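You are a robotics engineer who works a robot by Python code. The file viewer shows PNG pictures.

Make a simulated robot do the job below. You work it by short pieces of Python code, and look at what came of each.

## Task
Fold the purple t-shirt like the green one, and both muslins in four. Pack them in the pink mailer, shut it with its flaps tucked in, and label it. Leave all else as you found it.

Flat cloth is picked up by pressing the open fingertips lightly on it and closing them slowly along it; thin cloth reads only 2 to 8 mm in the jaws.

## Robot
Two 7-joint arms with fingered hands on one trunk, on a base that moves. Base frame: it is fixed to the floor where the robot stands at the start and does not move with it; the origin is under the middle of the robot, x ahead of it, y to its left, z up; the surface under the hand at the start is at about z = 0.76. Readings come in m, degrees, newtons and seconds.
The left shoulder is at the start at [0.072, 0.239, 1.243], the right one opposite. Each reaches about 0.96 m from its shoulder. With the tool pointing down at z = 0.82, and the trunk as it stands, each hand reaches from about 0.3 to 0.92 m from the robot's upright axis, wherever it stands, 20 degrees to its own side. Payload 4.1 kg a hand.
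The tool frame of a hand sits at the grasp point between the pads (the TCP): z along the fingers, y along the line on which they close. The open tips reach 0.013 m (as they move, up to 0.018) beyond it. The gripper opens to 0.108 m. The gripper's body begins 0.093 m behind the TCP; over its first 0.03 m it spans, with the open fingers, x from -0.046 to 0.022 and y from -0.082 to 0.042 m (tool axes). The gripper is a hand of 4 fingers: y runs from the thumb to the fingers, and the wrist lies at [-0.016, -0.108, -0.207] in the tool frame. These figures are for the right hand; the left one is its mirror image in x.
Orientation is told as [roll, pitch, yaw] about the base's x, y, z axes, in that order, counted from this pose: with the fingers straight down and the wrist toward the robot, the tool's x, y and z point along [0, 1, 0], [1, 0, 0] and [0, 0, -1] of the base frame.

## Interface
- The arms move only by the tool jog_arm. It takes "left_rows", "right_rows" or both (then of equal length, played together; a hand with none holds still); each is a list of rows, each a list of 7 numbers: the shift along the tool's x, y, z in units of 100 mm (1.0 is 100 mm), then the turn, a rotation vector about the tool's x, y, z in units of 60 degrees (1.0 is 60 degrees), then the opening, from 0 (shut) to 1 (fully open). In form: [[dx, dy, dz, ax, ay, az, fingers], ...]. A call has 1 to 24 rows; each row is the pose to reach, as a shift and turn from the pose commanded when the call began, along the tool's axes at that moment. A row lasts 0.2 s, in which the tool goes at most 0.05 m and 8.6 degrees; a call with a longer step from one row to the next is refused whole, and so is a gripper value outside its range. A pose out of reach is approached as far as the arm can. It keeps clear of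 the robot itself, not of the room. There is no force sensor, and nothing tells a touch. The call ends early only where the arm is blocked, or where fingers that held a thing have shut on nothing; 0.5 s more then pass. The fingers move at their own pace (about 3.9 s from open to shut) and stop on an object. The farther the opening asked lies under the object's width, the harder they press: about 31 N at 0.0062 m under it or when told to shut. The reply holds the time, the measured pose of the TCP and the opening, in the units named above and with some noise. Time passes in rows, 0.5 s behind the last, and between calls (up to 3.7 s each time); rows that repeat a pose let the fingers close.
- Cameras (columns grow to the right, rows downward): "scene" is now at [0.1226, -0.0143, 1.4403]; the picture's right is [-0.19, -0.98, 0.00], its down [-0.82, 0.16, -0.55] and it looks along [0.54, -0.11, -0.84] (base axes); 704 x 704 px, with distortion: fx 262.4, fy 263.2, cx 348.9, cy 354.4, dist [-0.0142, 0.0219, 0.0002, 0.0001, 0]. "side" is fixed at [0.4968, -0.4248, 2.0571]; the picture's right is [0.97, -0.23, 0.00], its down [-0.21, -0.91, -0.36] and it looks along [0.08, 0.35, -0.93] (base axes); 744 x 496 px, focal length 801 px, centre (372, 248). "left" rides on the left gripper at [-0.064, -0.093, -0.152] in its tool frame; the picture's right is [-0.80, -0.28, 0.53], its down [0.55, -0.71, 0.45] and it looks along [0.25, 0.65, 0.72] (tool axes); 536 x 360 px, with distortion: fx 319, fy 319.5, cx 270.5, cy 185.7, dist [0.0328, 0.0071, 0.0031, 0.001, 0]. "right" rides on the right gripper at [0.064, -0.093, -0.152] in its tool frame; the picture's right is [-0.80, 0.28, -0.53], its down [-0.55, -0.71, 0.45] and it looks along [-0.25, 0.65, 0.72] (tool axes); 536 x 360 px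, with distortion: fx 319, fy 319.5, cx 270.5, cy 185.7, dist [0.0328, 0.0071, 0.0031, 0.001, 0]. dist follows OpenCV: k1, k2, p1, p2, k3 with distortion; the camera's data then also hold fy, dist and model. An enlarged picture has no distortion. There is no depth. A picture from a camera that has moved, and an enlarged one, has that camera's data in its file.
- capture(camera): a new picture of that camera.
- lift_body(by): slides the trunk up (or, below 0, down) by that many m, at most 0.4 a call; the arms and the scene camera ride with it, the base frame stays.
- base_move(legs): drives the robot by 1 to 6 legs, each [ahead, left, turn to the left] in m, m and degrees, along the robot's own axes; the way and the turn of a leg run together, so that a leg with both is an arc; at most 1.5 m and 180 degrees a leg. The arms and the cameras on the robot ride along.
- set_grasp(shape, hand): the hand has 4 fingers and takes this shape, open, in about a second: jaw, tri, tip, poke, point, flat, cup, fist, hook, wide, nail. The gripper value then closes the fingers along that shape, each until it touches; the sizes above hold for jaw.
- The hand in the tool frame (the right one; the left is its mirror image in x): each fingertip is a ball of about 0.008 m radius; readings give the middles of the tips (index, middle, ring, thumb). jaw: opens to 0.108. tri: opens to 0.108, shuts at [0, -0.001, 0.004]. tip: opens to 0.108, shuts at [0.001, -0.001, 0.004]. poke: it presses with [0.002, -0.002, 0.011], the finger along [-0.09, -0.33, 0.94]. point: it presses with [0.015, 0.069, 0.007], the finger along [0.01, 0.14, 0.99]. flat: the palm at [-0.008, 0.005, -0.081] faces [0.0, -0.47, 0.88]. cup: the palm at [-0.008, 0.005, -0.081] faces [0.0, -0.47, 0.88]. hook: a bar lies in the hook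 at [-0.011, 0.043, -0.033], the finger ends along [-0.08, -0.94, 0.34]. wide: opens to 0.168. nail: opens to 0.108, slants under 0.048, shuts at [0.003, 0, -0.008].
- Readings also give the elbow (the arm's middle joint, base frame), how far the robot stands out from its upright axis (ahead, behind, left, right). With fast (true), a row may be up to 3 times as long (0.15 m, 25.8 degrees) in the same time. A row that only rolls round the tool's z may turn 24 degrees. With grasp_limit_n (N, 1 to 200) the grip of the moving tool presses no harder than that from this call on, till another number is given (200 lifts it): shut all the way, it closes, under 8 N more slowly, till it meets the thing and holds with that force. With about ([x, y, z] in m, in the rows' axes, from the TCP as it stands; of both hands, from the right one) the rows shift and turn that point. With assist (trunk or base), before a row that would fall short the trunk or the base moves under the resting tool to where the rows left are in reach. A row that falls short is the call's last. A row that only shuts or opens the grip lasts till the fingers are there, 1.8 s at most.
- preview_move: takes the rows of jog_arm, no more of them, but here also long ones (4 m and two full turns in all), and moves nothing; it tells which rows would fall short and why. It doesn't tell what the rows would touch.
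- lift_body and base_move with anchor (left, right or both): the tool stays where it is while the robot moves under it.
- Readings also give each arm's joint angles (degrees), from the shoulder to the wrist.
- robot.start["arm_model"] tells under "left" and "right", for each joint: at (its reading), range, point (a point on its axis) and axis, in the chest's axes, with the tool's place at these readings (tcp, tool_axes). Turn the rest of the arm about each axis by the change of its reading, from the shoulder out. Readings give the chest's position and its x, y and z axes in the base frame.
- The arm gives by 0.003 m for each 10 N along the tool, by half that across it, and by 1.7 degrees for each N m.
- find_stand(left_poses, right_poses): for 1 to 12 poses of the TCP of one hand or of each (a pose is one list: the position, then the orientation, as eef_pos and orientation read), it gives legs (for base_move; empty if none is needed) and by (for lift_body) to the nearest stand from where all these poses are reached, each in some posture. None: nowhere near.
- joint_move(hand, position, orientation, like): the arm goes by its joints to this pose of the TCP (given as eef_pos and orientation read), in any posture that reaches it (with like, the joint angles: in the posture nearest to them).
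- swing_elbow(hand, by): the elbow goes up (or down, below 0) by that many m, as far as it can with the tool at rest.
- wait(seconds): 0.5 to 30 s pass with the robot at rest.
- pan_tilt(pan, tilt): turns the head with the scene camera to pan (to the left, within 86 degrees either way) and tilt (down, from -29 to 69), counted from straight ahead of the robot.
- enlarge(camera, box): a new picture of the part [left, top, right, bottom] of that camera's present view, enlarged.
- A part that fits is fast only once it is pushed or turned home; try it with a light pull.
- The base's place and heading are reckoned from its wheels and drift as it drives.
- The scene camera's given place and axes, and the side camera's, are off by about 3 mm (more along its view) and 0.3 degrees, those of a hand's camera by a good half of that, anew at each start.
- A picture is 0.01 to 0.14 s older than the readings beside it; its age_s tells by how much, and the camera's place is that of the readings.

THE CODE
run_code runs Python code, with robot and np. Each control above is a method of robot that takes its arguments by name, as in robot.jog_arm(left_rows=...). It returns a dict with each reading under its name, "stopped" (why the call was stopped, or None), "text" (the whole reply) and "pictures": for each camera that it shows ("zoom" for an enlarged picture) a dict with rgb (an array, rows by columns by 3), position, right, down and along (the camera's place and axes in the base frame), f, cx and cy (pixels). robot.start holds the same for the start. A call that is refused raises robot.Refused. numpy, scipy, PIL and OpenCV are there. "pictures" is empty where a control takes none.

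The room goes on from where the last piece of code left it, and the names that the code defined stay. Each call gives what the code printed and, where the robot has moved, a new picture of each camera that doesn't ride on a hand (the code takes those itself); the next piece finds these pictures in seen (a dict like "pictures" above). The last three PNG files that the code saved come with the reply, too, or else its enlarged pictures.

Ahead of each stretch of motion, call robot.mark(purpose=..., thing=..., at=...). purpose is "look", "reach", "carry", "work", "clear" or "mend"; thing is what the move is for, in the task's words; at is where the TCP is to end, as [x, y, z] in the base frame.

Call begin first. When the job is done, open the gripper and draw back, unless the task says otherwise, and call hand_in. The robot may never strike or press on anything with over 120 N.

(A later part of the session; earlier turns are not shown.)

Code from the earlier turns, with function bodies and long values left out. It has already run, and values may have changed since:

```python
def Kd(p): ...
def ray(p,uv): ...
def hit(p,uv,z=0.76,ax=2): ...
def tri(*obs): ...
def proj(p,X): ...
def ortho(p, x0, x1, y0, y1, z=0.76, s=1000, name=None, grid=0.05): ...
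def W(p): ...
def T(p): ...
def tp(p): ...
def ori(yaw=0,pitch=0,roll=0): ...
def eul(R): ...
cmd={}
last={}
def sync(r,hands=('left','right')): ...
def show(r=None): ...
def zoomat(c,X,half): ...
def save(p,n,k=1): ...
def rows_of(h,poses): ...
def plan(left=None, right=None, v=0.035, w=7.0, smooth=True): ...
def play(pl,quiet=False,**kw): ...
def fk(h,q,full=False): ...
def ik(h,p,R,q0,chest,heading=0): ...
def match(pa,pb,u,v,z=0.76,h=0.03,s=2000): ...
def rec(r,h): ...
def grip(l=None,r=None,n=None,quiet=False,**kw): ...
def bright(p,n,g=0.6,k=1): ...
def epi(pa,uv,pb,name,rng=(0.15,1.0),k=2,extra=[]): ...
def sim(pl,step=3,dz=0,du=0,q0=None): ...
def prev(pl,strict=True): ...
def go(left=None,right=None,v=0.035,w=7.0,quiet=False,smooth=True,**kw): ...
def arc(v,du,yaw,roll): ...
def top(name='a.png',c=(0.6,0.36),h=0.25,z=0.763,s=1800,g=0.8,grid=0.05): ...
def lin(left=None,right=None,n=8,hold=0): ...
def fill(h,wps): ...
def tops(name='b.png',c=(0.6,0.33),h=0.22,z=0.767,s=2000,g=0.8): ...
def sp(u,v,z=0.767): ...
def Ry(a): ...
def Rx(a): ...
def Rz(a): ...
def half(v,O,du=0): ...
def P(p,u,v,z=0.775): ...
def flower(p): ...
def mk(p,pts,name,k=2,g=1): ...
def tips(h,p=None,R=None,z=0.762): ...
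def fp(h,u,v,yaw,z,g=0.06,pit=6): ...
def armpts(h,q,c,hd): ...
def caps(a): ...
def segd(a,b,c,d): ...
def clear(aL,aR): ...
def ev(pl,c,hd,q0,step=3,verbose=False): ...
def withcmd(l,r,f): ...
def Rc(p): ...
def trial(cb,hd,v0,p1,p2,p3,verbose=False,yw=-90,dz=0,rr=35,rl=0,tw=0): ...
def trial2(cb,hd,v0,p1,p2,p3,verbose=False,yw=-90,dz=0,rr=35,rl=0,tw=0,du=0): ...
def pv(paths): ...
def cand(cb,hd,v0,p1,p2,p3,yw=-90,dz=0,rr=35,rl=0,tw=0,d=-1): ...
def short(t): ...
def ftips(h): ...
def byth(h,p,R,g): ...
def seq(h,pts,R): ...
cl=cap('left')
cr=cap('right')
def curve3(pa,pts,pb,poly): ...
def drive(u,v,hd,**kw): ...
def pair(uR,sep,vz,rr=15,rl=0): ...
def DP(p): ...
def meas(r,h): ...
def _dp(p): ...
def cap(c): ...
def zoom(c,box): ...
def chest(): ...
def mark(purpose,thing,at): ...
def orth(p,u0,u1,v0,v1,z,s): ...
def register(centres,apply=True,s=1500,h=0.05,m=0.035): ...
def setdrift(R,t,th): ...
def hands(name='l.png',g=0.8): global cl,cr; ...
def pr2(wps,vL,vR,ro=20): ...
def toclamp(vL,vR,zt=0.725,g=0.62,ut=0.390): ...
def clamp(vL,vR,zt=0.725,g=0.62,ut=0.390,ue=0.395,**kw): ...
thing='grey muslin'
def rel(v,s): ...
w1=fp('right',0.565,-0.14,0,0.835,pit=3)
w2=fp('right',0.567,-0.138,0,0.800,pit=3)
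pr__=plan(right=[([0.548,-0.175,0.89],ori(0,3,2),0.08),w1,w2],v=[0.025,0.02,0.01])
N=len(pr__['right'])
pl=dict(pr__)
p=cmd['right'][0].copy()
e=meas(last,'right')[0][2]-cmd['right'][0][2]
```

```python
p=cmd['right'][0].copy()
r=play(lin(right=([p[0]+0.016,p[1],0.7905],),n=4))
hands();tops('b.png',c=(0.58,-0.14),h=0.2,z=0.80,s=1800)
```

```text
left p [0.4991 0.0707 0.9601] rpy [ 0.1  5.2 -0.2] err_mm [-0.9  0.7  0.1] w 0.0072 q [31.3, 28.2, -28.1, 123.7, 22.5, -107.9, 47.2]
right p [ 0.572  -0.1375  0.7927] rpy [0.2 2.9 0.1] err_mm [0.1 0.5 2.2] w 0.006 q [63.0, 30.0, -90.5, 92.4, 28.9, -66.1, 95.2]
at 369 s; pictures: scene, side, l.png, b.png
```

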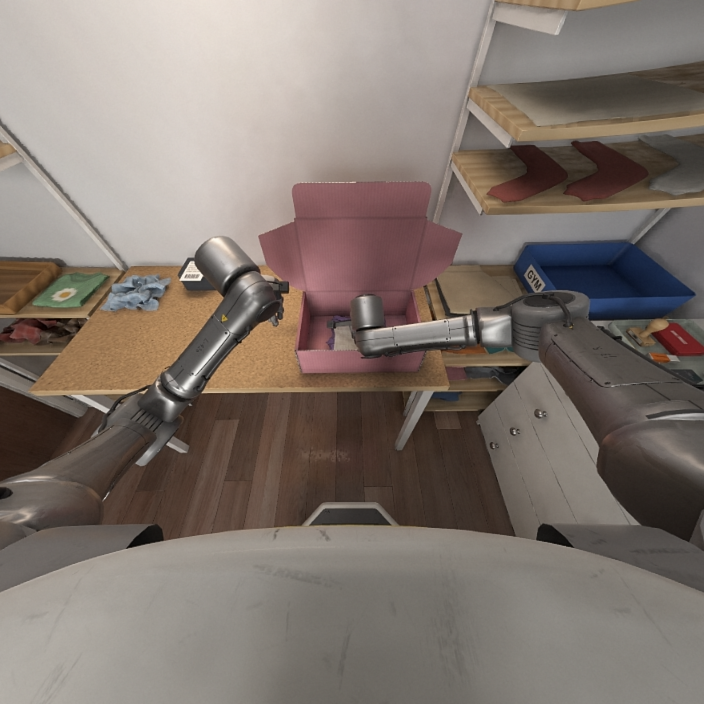

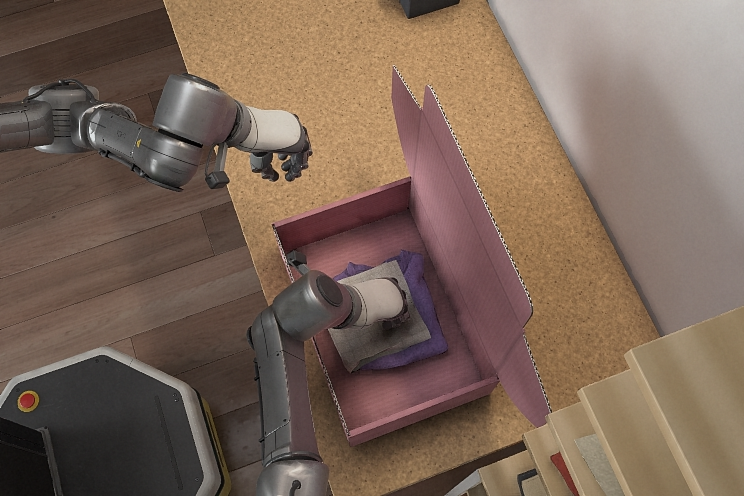

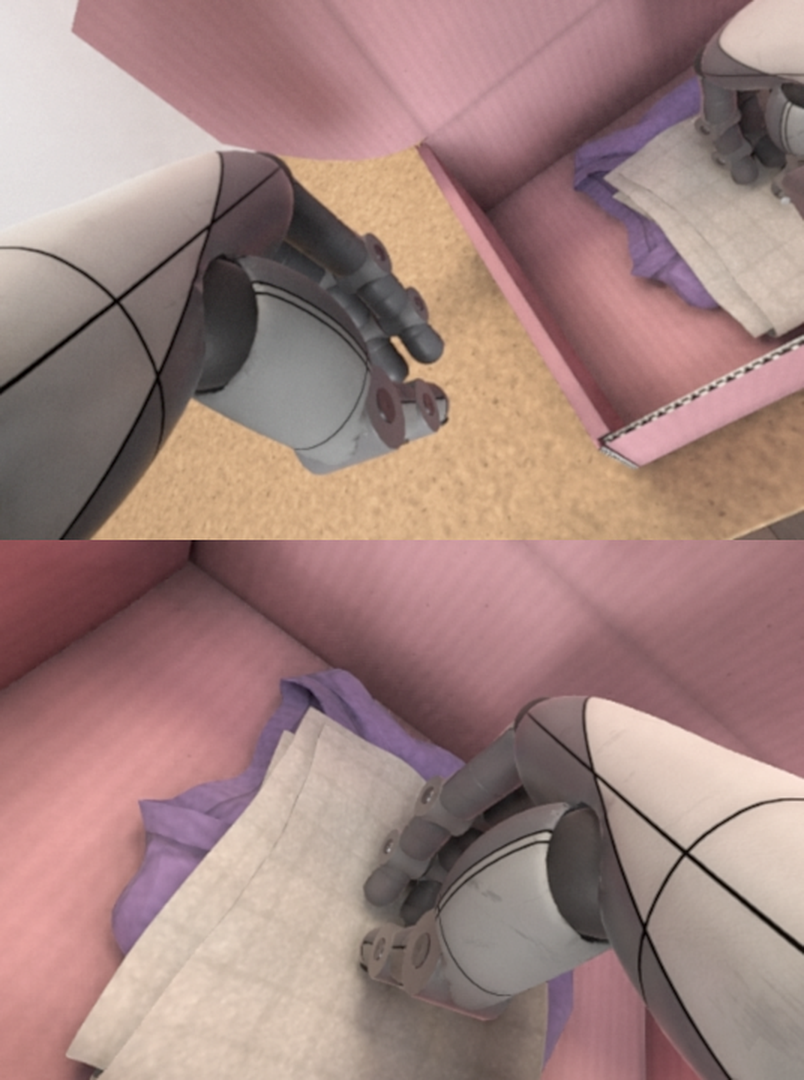

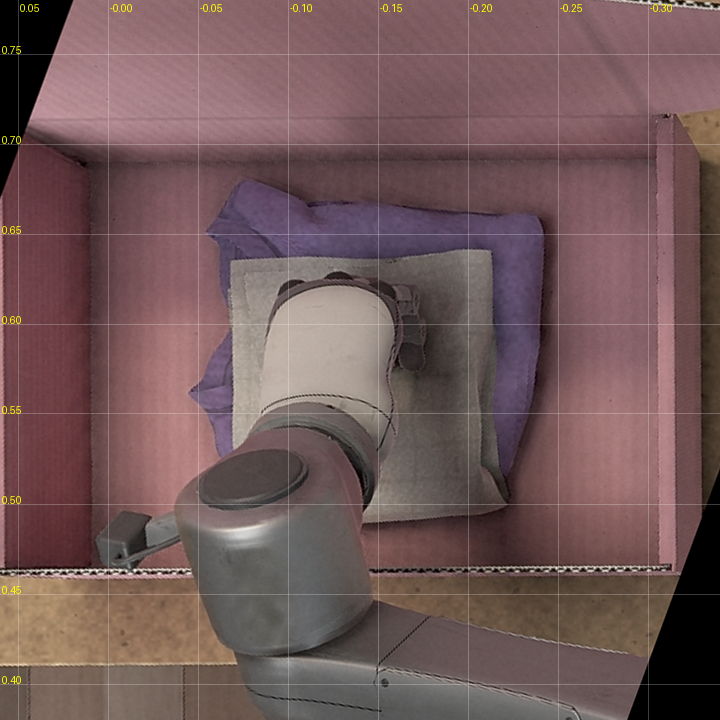

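```python
mark('clear',thing,[0.56,-0.13,0.94])
r=go(right=[([0.572,-0.138,0.83],),([0.56,-0.13,0.94],)],v=[0.015,0.03],quiet=True)
thing='blue muslin';mark('reach',thing,[0.55,0.58,0.94])
r=drive(-0.09,0.60,0)
register([(0.92,0.30),(0.78,0.33),(0.93,0.2),(0.60,0.35),(0.5,0.3),(0.74,0.42),(0.55,0.15)])
show();top('a.png',c=(0.78,0.68),h=0.17,z=0.762,s=2400);hands();tops('b.png',c=(0.58,-0.14),h=0.2,z=0.80,s=1800)
```

```text
None (array([-0.0894,  0.5879,  1.2432]), np.float64(0.6213740004676005))
(0.92, 0.3) 0.11 [-0.009  -0.0003]
(0.78, 0.33) 0.19 [-0.015 -0.015]
(0.93, 0.2) 0.24 [0.0243 0.0197]
(0.6, 0.35) 0.97 [-0.007  0.001]
(0.5, 0.3) 0.96 [-0.0063  0.0023]
(0.74, 0.42) 0.17 [-0.0077 -0.0003]
(0.55, 0.15) 0.96 [-0.0083  0.003 ]
th -0.53 shift [-0.0072  0.0021]
left p [0.4909 0.7796 0.9597] rpy [-0.1  5.2 -0. ] err_mm [0. 0. 0.] w 0.0072 q [31.4, 28.1, -28.1, 123.8, 22.5, -108.1, 47.2]
right p [0.5513 0.5794 0.9398] rpy [0.1 3.  0.3] err_mm [-0.  0.  0.] w 0.0066 q [74.5, 37.0, -84.5, 108.5, 41.9, -78.0, 94.9]
at 375 s; pictures: scene, side, a.png, l.png, b.png
```

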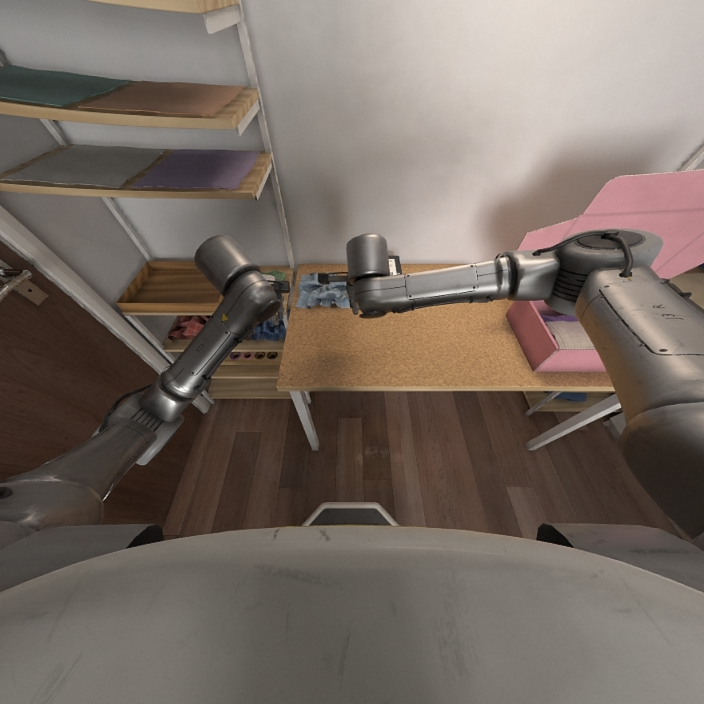

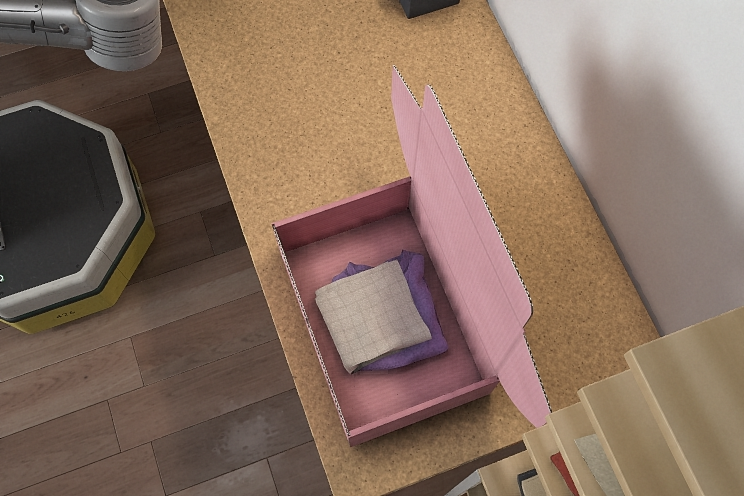

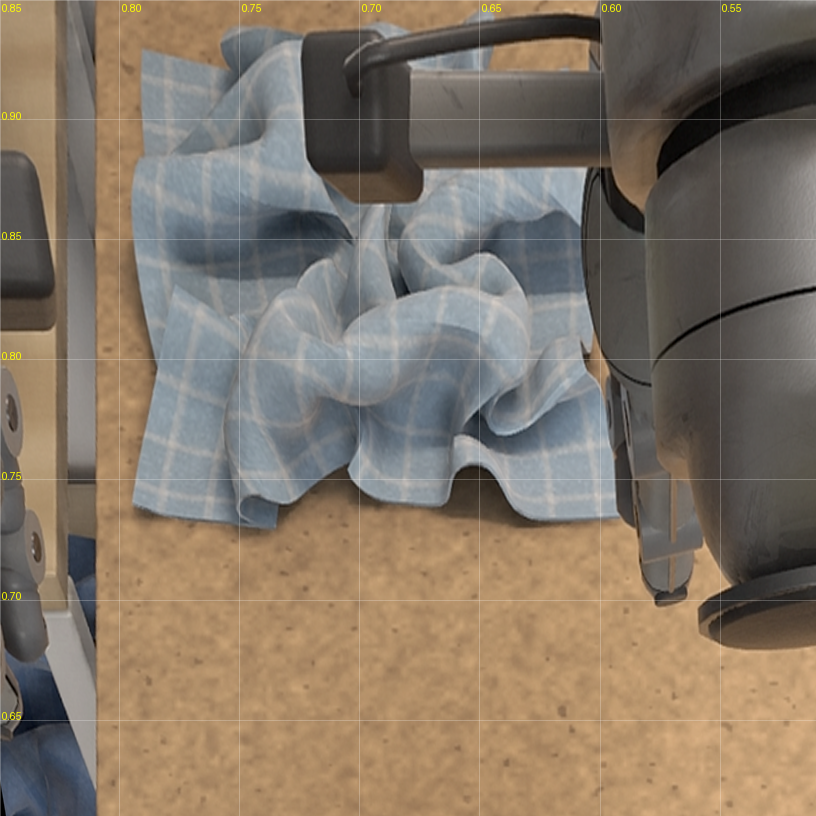

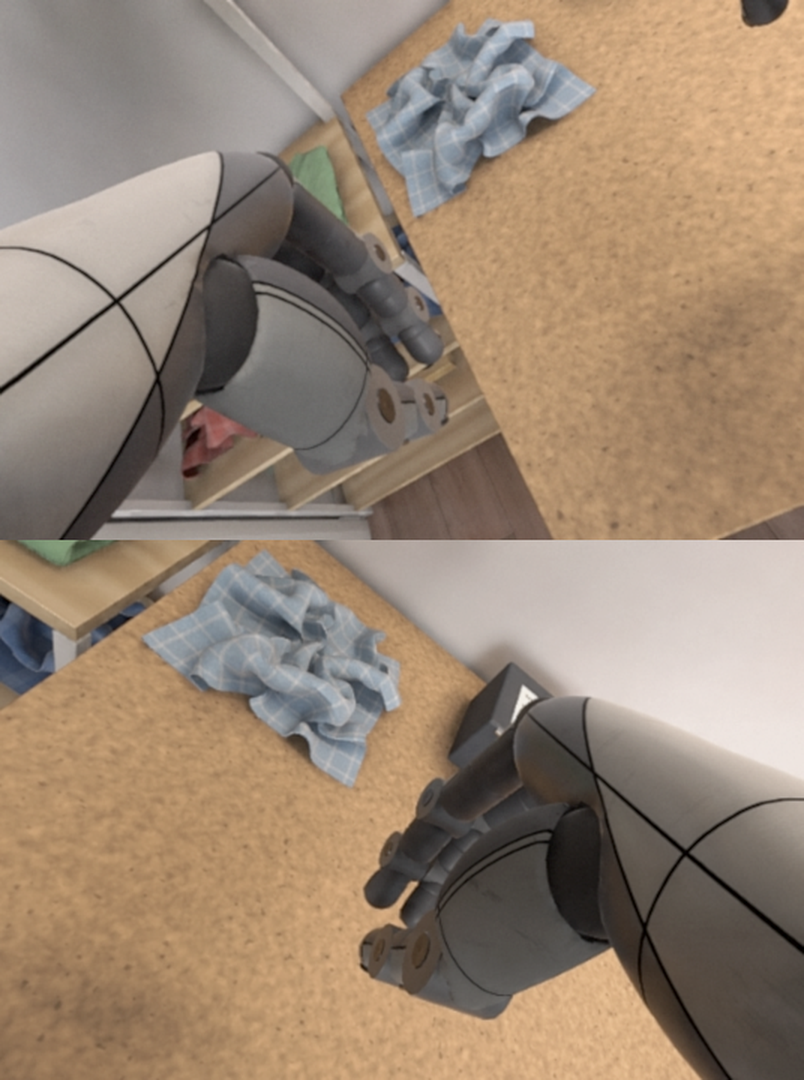

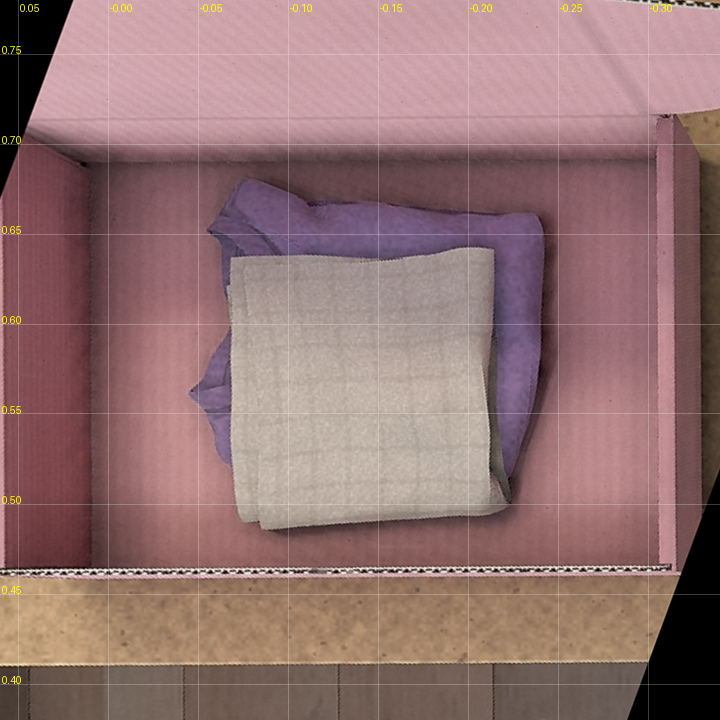

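```python
k=1.5
print('NL',tri((cl,(417/k,217/k)),(cr,(144/k,(638-540)/k))),'NR',tri((cl,(596/k,90/k)),(cr,(352/k,(787-540)/k))))
print(hit(cl,(417/k,217/k),0.763),hit(cr,(144/k,98/k),0.763),hit(cl,(596/k,90/k),0.763),hit(cr,(352/k,247/k),0.763))
ortho(zoomat('right',[0.76,0.62,0.763],0.07),0.70,0.84,0.55,0.70,0.763,4000,'a.png',0.02)
ortho(zoomat('right',[0.76,0.77,0.763],0.07),0.70,0.84,0.69,0.84,0.763,4000,'b.png',0.02)
L=[fp('left',0.74,0.775,0,0.84),fp('left',0.768,0.773,0,0.80),fp('left',0.768,0.773,0,0.7715)]
Rr=[fp('right',0.735,0.605,0,0.84),fp('right',0.758,0.611,0,0.80),fp('right',0.758,0.611,0,0.7715)]
pl=plan(left=L,right=Rr);print(prev(pl,False))
```

```text
NL (array([0.738 , 0.793 , 0.7616]), np.float64(0.00022428061345160295)) NR (array([0.7383, 0.5921, 0.7568]), np.float64(0.000995211947877852))
[0.7365 0.7926 0.763 ] [0.7372 0.7925 0.763 ] [0.734  0.5944 0.763 ] [0.7322 0.5927 0.763 ]
left hand would fall short: row 12 (row 12: the arm is stretched; short by 0.009 m and 0.0 degrees; the last pose is in reach with the trunk moved by -0.05 m; with assist the robot looks for a place from which the rows are in reach)
right hand would fall short: row 10, 11, 12 (row 10: the arm is stretched; short by 0.015 m and 0.0 degrees; the last pose is in reach with the trunk moved by -0.1 m; with assist the robot looks for a place from which the rows are in reach)
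left fingertips at the last pose, as now bent (base frame): [[0.659, 0.869, 0.767], [0.656, 0.887, 0.766], [0.654, 0.904, 0.77], [0.635, 0.874, 0.771]]
right fingertips at the last pose, as now bent (base frame): [[0.67, 0.724, 0.767], [0.673, 0.706, 0.767], [0.677, 0.688, 0.771], [0.649, 0.712, 0.77]]
False
at 375 s; pictures: scene, side, a.png, b.png
```

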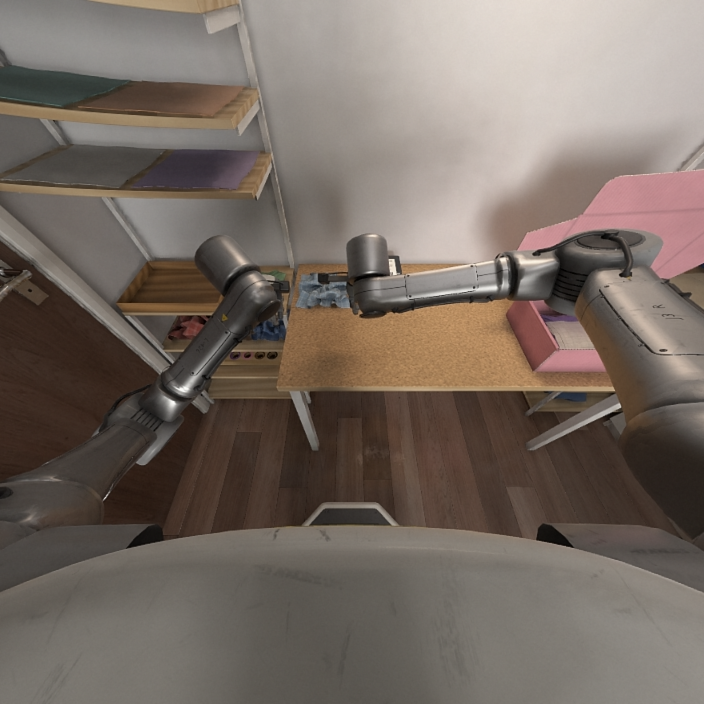

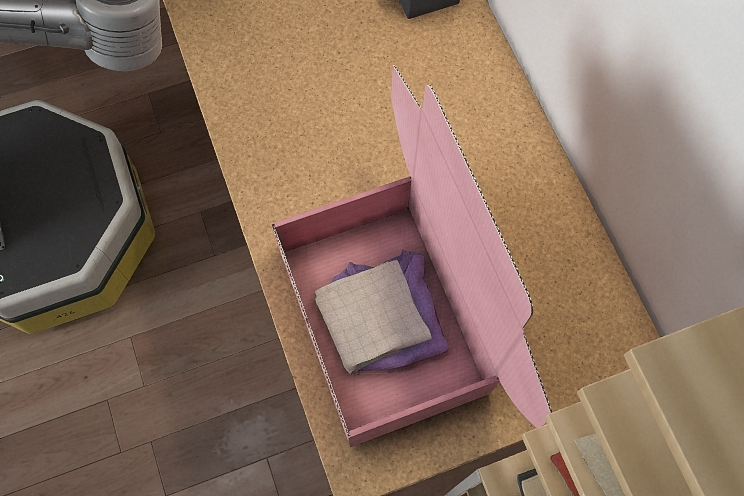

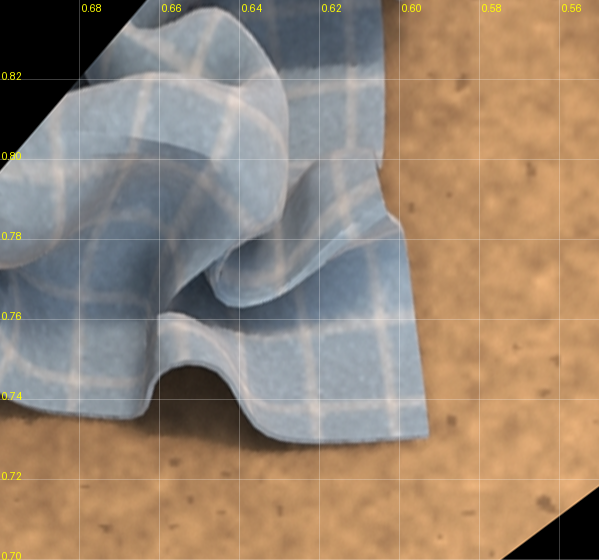

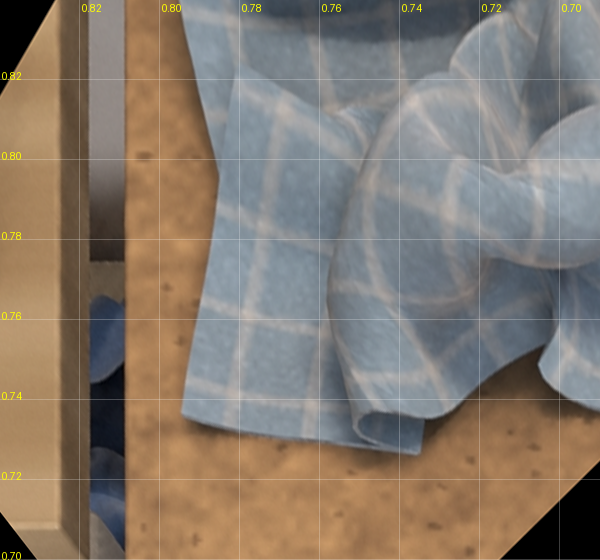

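```python
f2=lambda h,u,v,y,z:fp(h,u,v,y,z,g=0.02,pit=0)
L=[f2('left',0.735,0.775,-10,0.84),f2('left',0.764,0.774,-10,0.80),f2('left',0.766,0.774,-10,0.7715)]
Rr=[f2('right',0.725,0.605,20,0.84),f2('right',0.753,0.610,22,0.80),f2('right',0.759,0.610,22,0.7715)]
pl=plan(left=L,right=Rr,v=[0.035,0.02,0.01]);ok=prev(pl,False)
if ok:
    mark('reach',thing,Rr[-1][0]);r=play(pl,grasp_limit_n=200);hands();top('a.png',c=(0.78,0.68),h=0.17,z=0.762,s=2400)
```

```text
right hand would fall short: row 12, 13, 14, 15 (row 12: the arm is stretched; short by 0.008 m and 0.0 degrees; the last pose is in reach with the trunk moved by -0.05 m; with assist the robot looks for a place from which the rows are in reach)
left fingertips at the last pose, as now bent (base frame): [[0.658, 0.87, 0.768], [0.658, 0.888, 0.768], [0.659, 0.905, 0.772], [0.635, 0.878, 0.769]]
right fingertips at the last pose, as now bent (base frame): [[0.67, 0.723, 0.768], [0.68, 0.707, 0.768], [0.689, 0.692, 0.772], [0.655, 0.704, 0.769]]
at 375 s; pictures: scene, side
```

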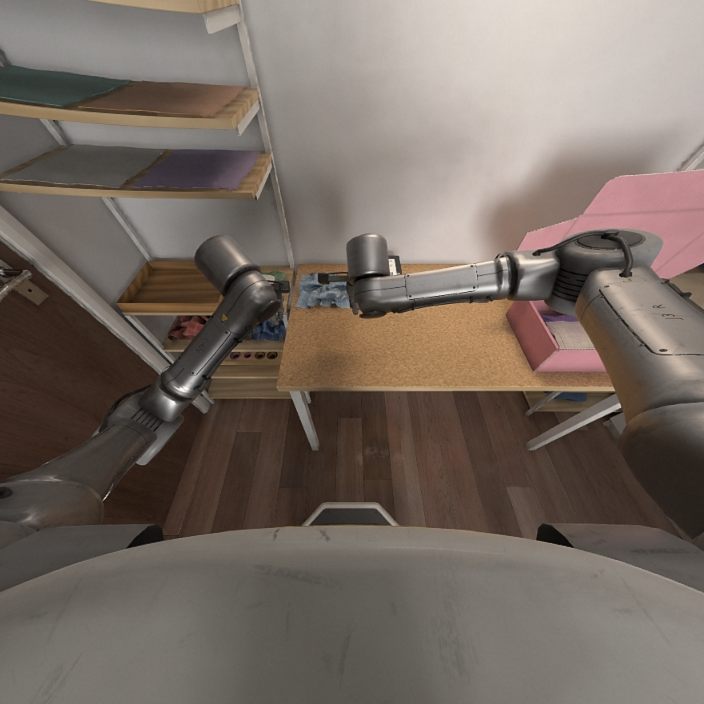

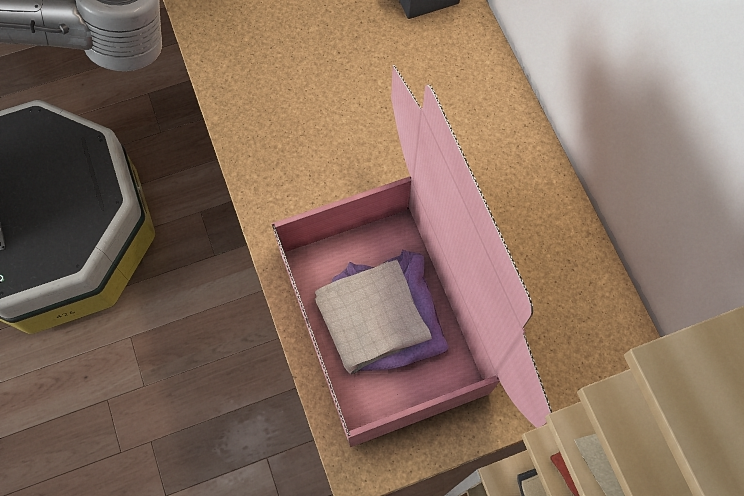

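```python
def lift(by,**kw):
    g={h:cmd[h][2] for h in cmd};r=robot.lift_body(by=by,**kw);sync(r)
    for h in g: cmd[h][2]=g[h]
    return r
f2=lambda h,u,v,y,z:fp(h,u,v,y,z,g=0.03,pit=3)
L=[f2('left',0.735,0.775,-10,0.835),f2('left',0.764,0.774,-10,0.80),f2('left',0.766,0.774,-10,0.7715)]
Rr=[f2('right',0.725,0.605,20,0.83),f2('right',0.753,0.610,22,0.80),f2('right',0.759,0.610,22,0.7715)]
mark('reach',thing,Rr[-1][0]);lift(-0.09)
pl=plan(left=L,right=Rr,v=[0.035,0.02,0.01]);prev(pl)
r=play(pl,grasp_limit_n=200);hands();top('a.png',c=(0.78,0.68),h=0.17,z=0.762,s=2400)
```

```text
left p [0.7581 0.7761 0.7736] rpy [ 0.   2.8 -9.7] err_mm [1.3 0.4 2.1] w 0.0048 q [57.4, 18.3, -33.2, 49.2, 33.7, -59.9, 18.5]
right p [0.7533 0.6083 0.7741] rpy [-0.1  2.6 22.1] err_mm [3.  1.8 2.6] w 0.003 q [77.6, 8.5, -84.1, 34.1, 73.9, -40.6, 27.3]
at 380 s; pictures: scene, side, l.png, a.png
```

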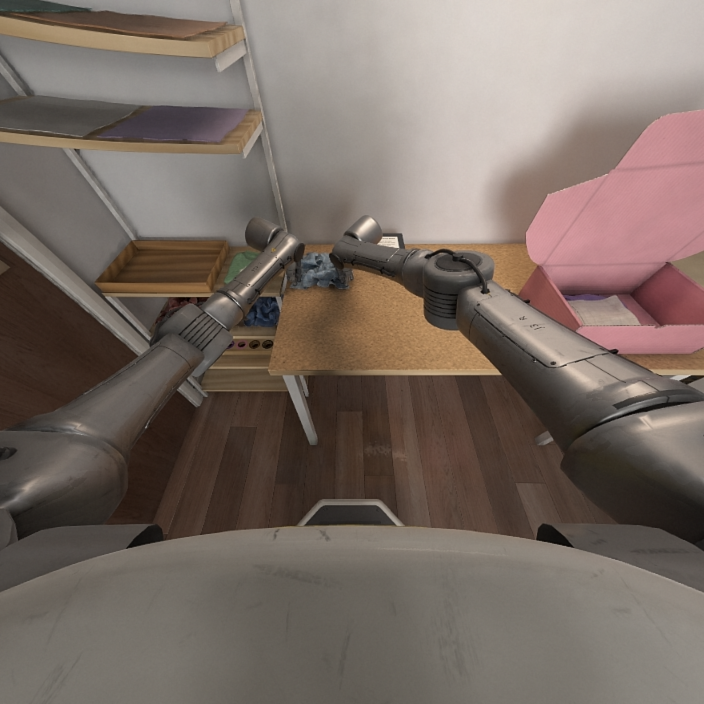

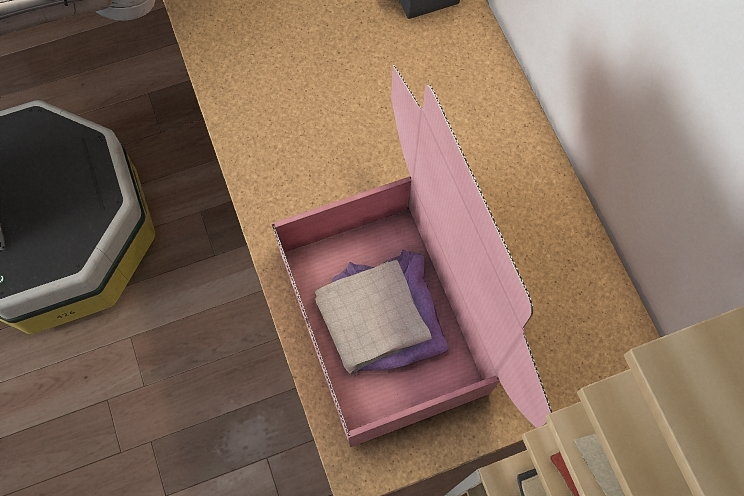

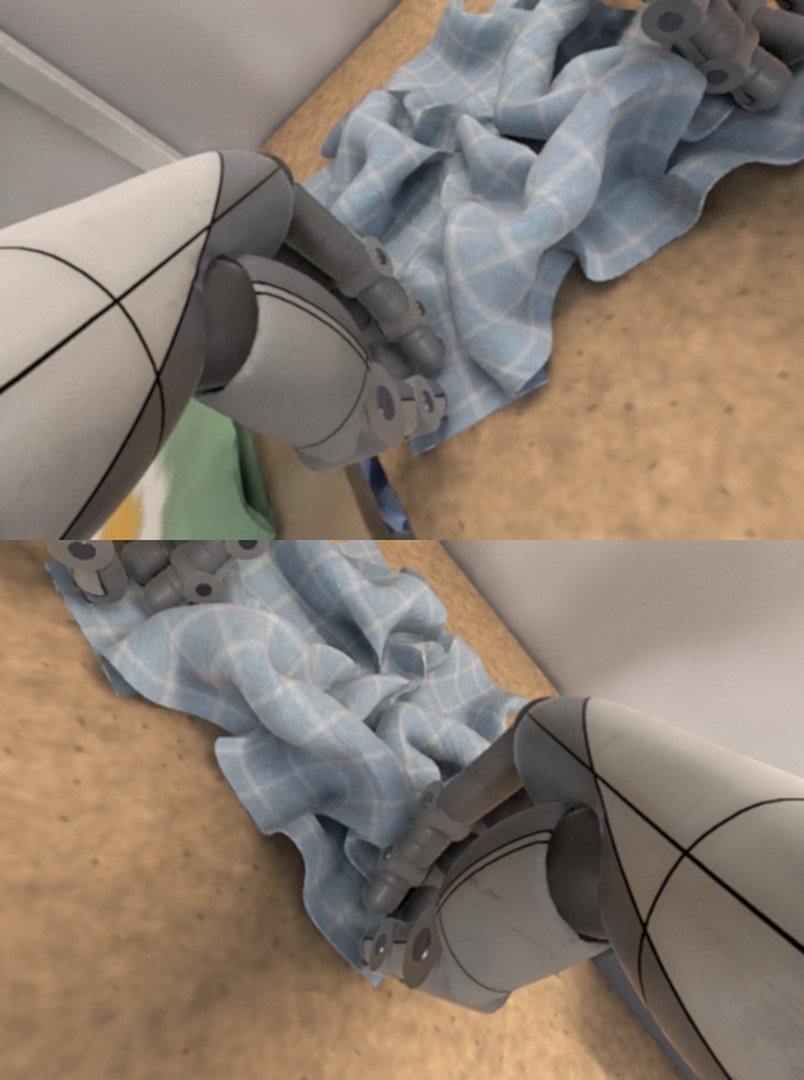

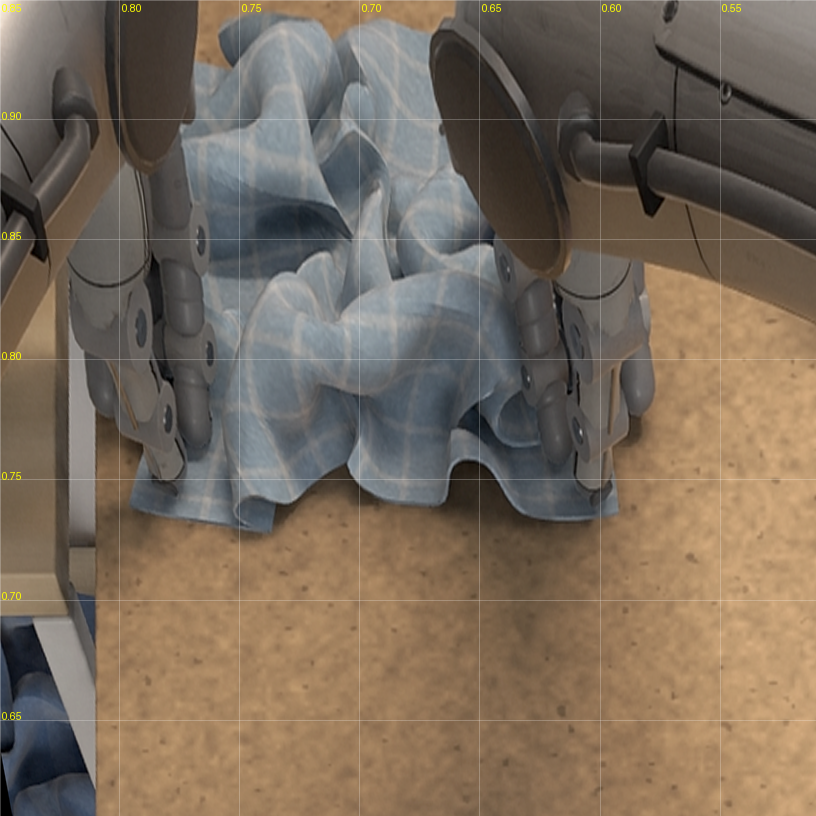

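```python
L=[f2('left',0.68,0.762,-8,0.7715),f2('left',0.55,0.738,-5,0.7715),f2('left',0.46,0.728,-5,0.7715)]
Rr=[f2('right',0.675,0.575,22,0.7715),f2('right',0.545,0.515,22,0.7715),f2('right',0.455,0.493,22,0.7715)]
pl=plan(left=L,right=Rr,v=0.02);prev(pl)
mark('work',thing,Rr[-1][0]);r=play(pl);hands();top('a.png',c=(0.56,0.6),h=0.22,z=0.762,s=1900)
```

```text
left p [0.4526 0.7282 0.7738] rpy [-0.2  2.5 -5. ] err_mm [ 1.9 -0.6  2.3] w 0.0048 q [20.2, 23.6, -37.5, 122.0, 8.8, -94.8, 44.8]
right p [0.4488 0.4899 0.7746] rpy [-0.2  2.3 22. ] err_mm [2.5 0.4 3.1] w 0.0051 q [58.6, 52.8, -88.3, 124.9, 24.0, -63.7, 80.2]
at 384 s; pictures: scene, side, l.png, a.png
```

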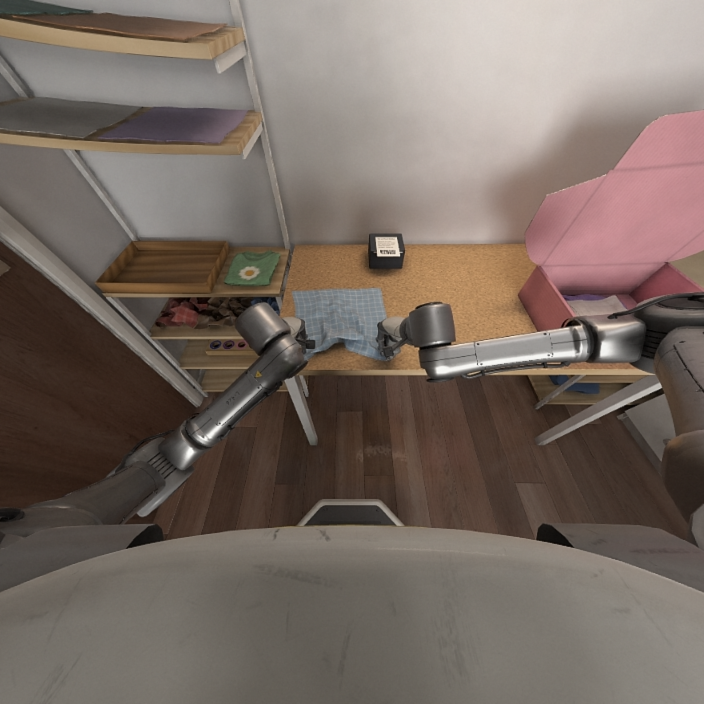

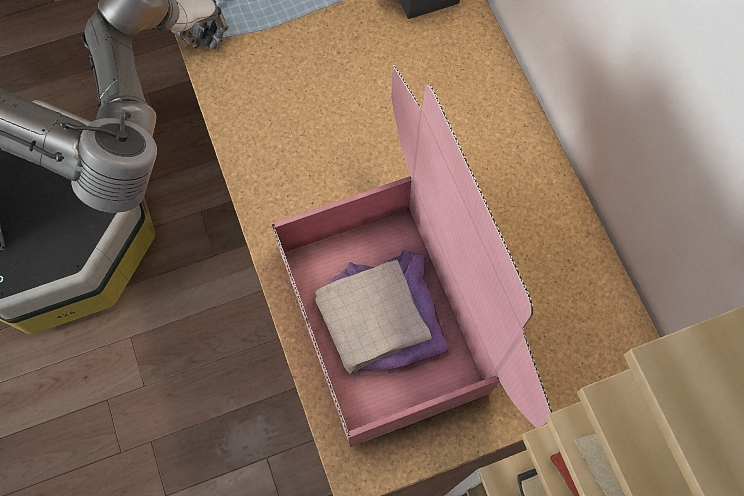

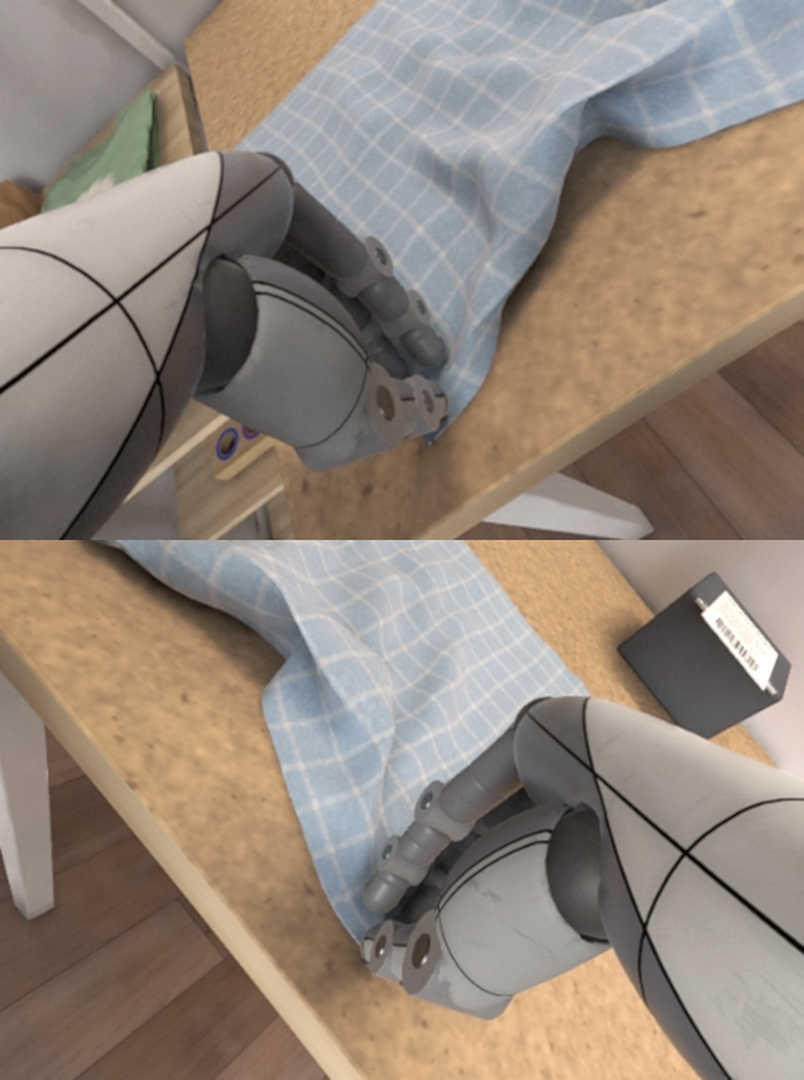

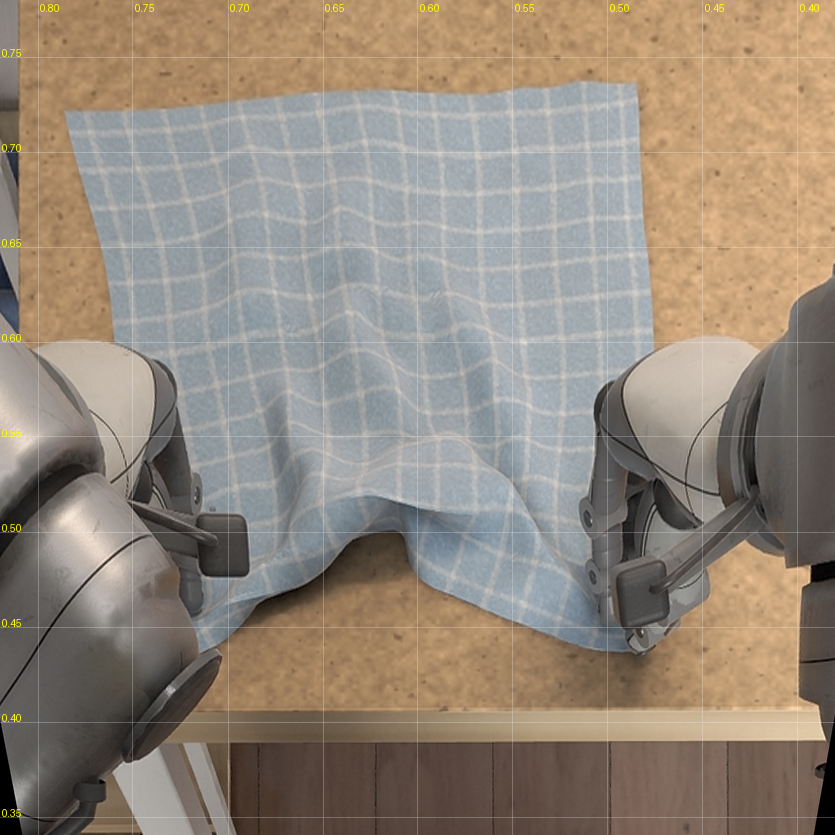

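```python
L=[f2('left',0.44,0.738,4,0.7715),f2('left',0.415,0.741,8,0.7715),f2('left',0.404,0.741,8,0.7715),f2('left',0.396,0.741,8,0.80)]
Rr=[f2('right',0.437,0.484,12,0.7715),f2('right',0.412,0.481,7,0.7715),f2('right',0.400,0.481,7,0.7715),f2('right',0.392,0.481,7,0.80)]
pl=plan(left=L,right=Rr,v=[0.01,0.01,0.006,0.012],smooth=False);prev(pl)
mark('work',thing,Rr[-1][0]);r=play(pl);hands();top('a.png',c=(0.53,0.6),h=0.22,z=0.762,s=1900);zs=zoomat('side',[0.40,0.46,0.76],0.06); bright(zs,'b.png',0.8)
```

```text
left p [0.3873 0.7391 0.7995] rpy [-0.1  3.3  7.9] err_mm [ 0.6 -0.6 -0.5] w 0.0054 q [15.8, 20.4, -39.5, 132.7, -1.2, -110.2, 53.8]
right p [0.3826 0.4814 0.7992] rpy [-0.1  3.1  7.3] err_mm [-0.   1.5 -0.8] w 0.0018 q [55.0, 52.1, -86.8, 138.1, 20.8, -85.2, 96.2]
at 387 s; pictures: scene, side, l.png, a.png, b.png
```

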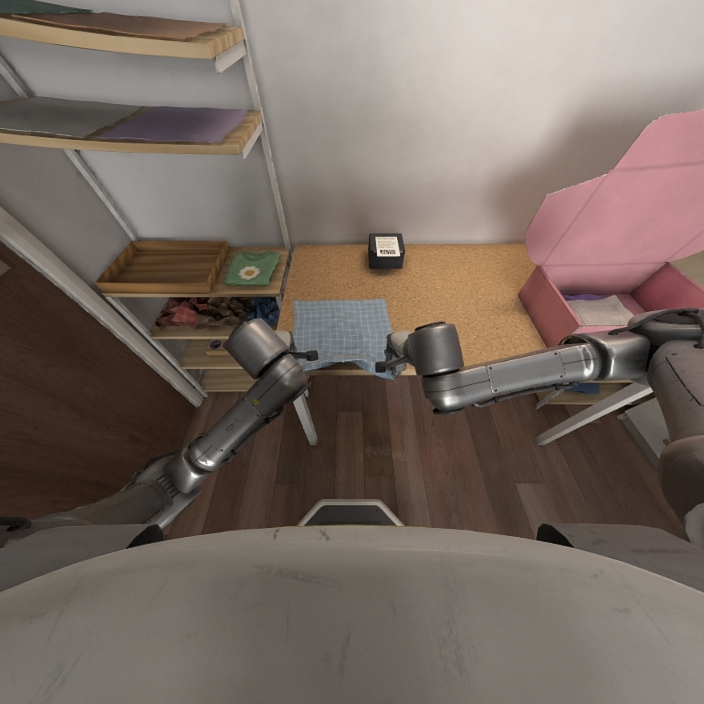

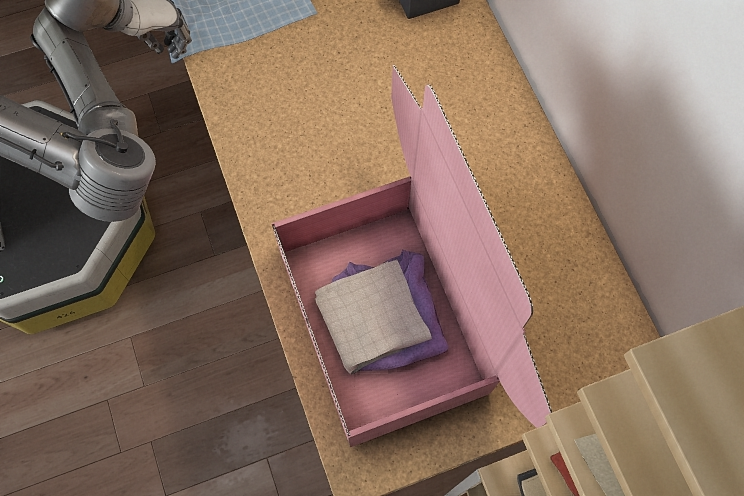

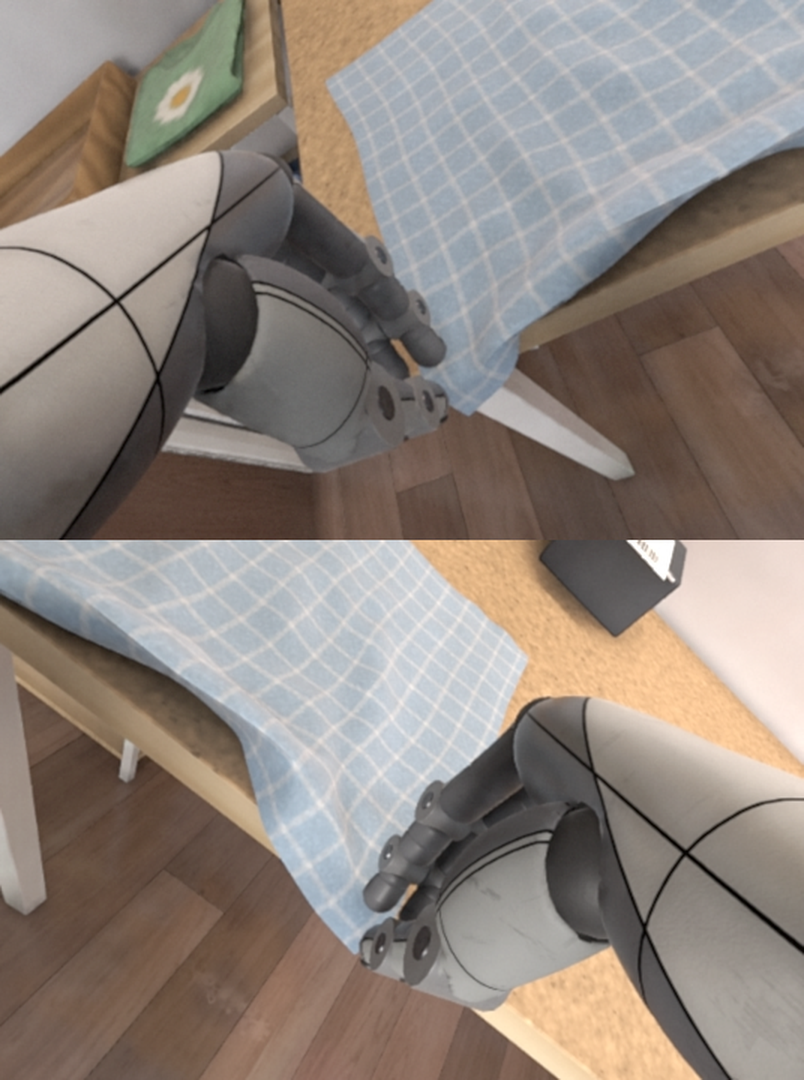

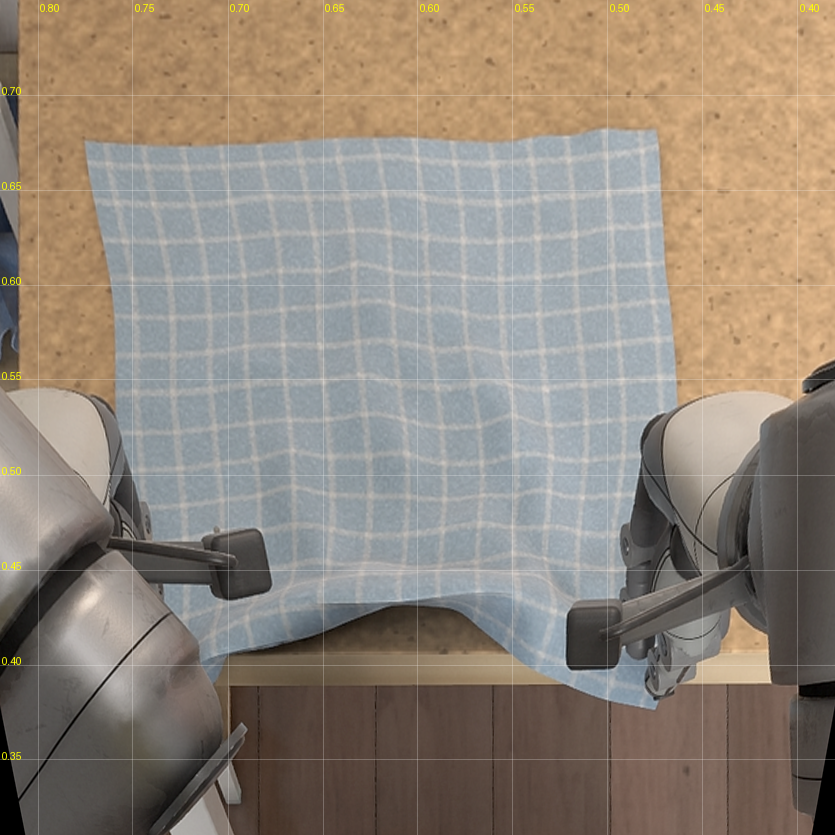

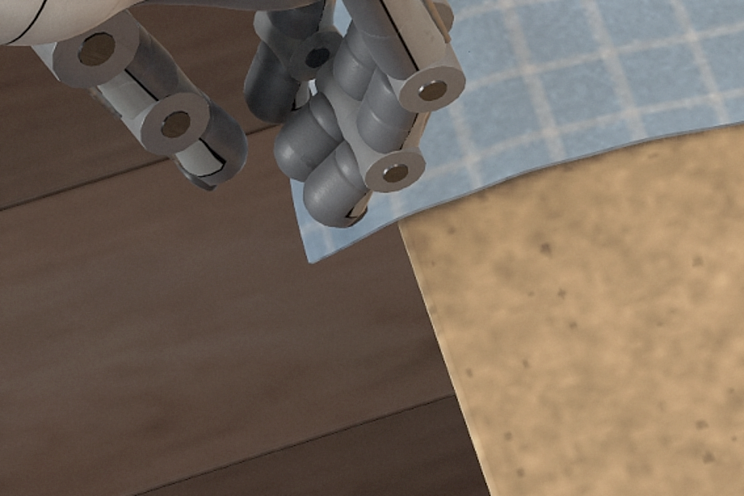

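```python
k=1.5;zq=zoomat('scene',[0.39,0.48,0.76],0.05)
print([hit(cl,(468/k,415/k),z).round(4) for z in(0.74,0.75,0.76)],hit(cl,(445/k,395/k),0.76),hit(cl,(398/k,345/k),0.762),hit(cl,(519/k,340/k),0.762))
print([hit(zs,(311,263),z).round(4) for z in(0.75,0.76)],hit(zs,(400,221),0.762),hit(cr,(355/k,412/k),0.757))
bright(zoomat('left',[0.39,0.73,0.755],0.04),'a.png',0.8,1.5)
```

```text
[array([0.3866, 0.7445, 0.74  ]), array([0.3833, 0.7408, 0.75  ]), array([0.3799, 0.7371, 0.76  ])] [0.3923 0.7452 0.76  ] [0.4253 0.7623 0.762 ] [0.4014 0.7039 0.762 ]
[array([0.384 , 0.4697, 0.75  ]), array([0.3844, 0.4624, 0.76  ])] [0.4078 0.465  0.762 ] [0.3798 0.4769 0.757 ]
at 387 s; pictures: a.png
```

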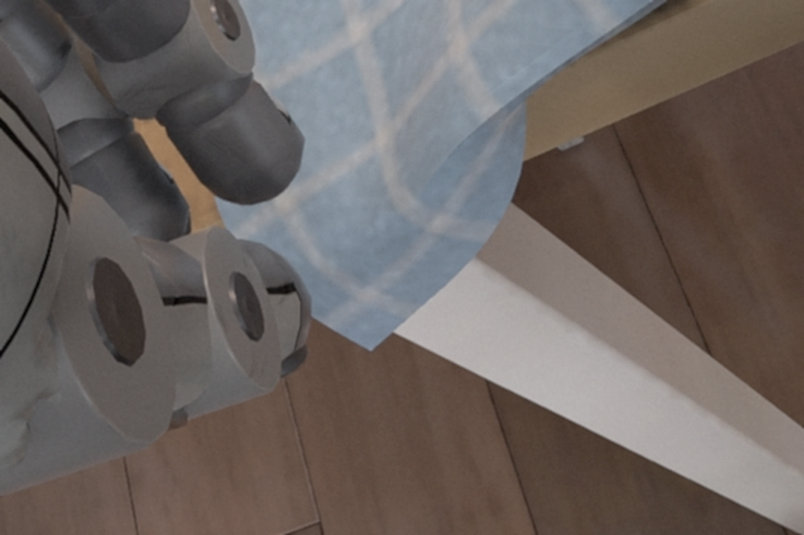

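```python
RL1=ori(0,-72,10);RR1=ori(0,-72,5)
L=[([0.352,0.735,0.805],ori(5,-35,4),0.32),byth('left',[0.345,0.728,0.716],RL1,0.58),byth('left',[0.385,0.735,0.714],RL1,0.58)]
Rr=[([0.352,0.478,0.805],ori(3,-35,3),0.32),byth('right',[0.348,0.478,0.724],RR1,0.55),byth('right',[0.390,0.483,0.724],RR1,0.55)]
pl=plan(left=L,right=Rr);ok=prev(pl,False)
if ok:
    mark('reach',thing,Rr[-1][0]);r=play(pl);hands();zq=zoomat('scene',[0.39,0.73,0.75],0.06);bright(zq,'a.png',0.8)
```

```text
left p [0.3944 0.7322 0.7505] rpy [ 10.  -71.7  -0.1] err_mm [ 0.1  0.2 -0.4] w 0.0603 q [5.5, 30.0, -63.9, 92.1, -96.9, -78.9, 115.0]
right p [0.3985 0.4865 0.7586] rpy [  4.5 -72.1   0.7] err_mm [ 0.2  1.4 -1.1] w 0.0567 q [29.1, 37.5, -95.7, 94.0, -80.9, -94.6, 126.0]
at 391 s; pictures: scene, side, l.png, a.png
```

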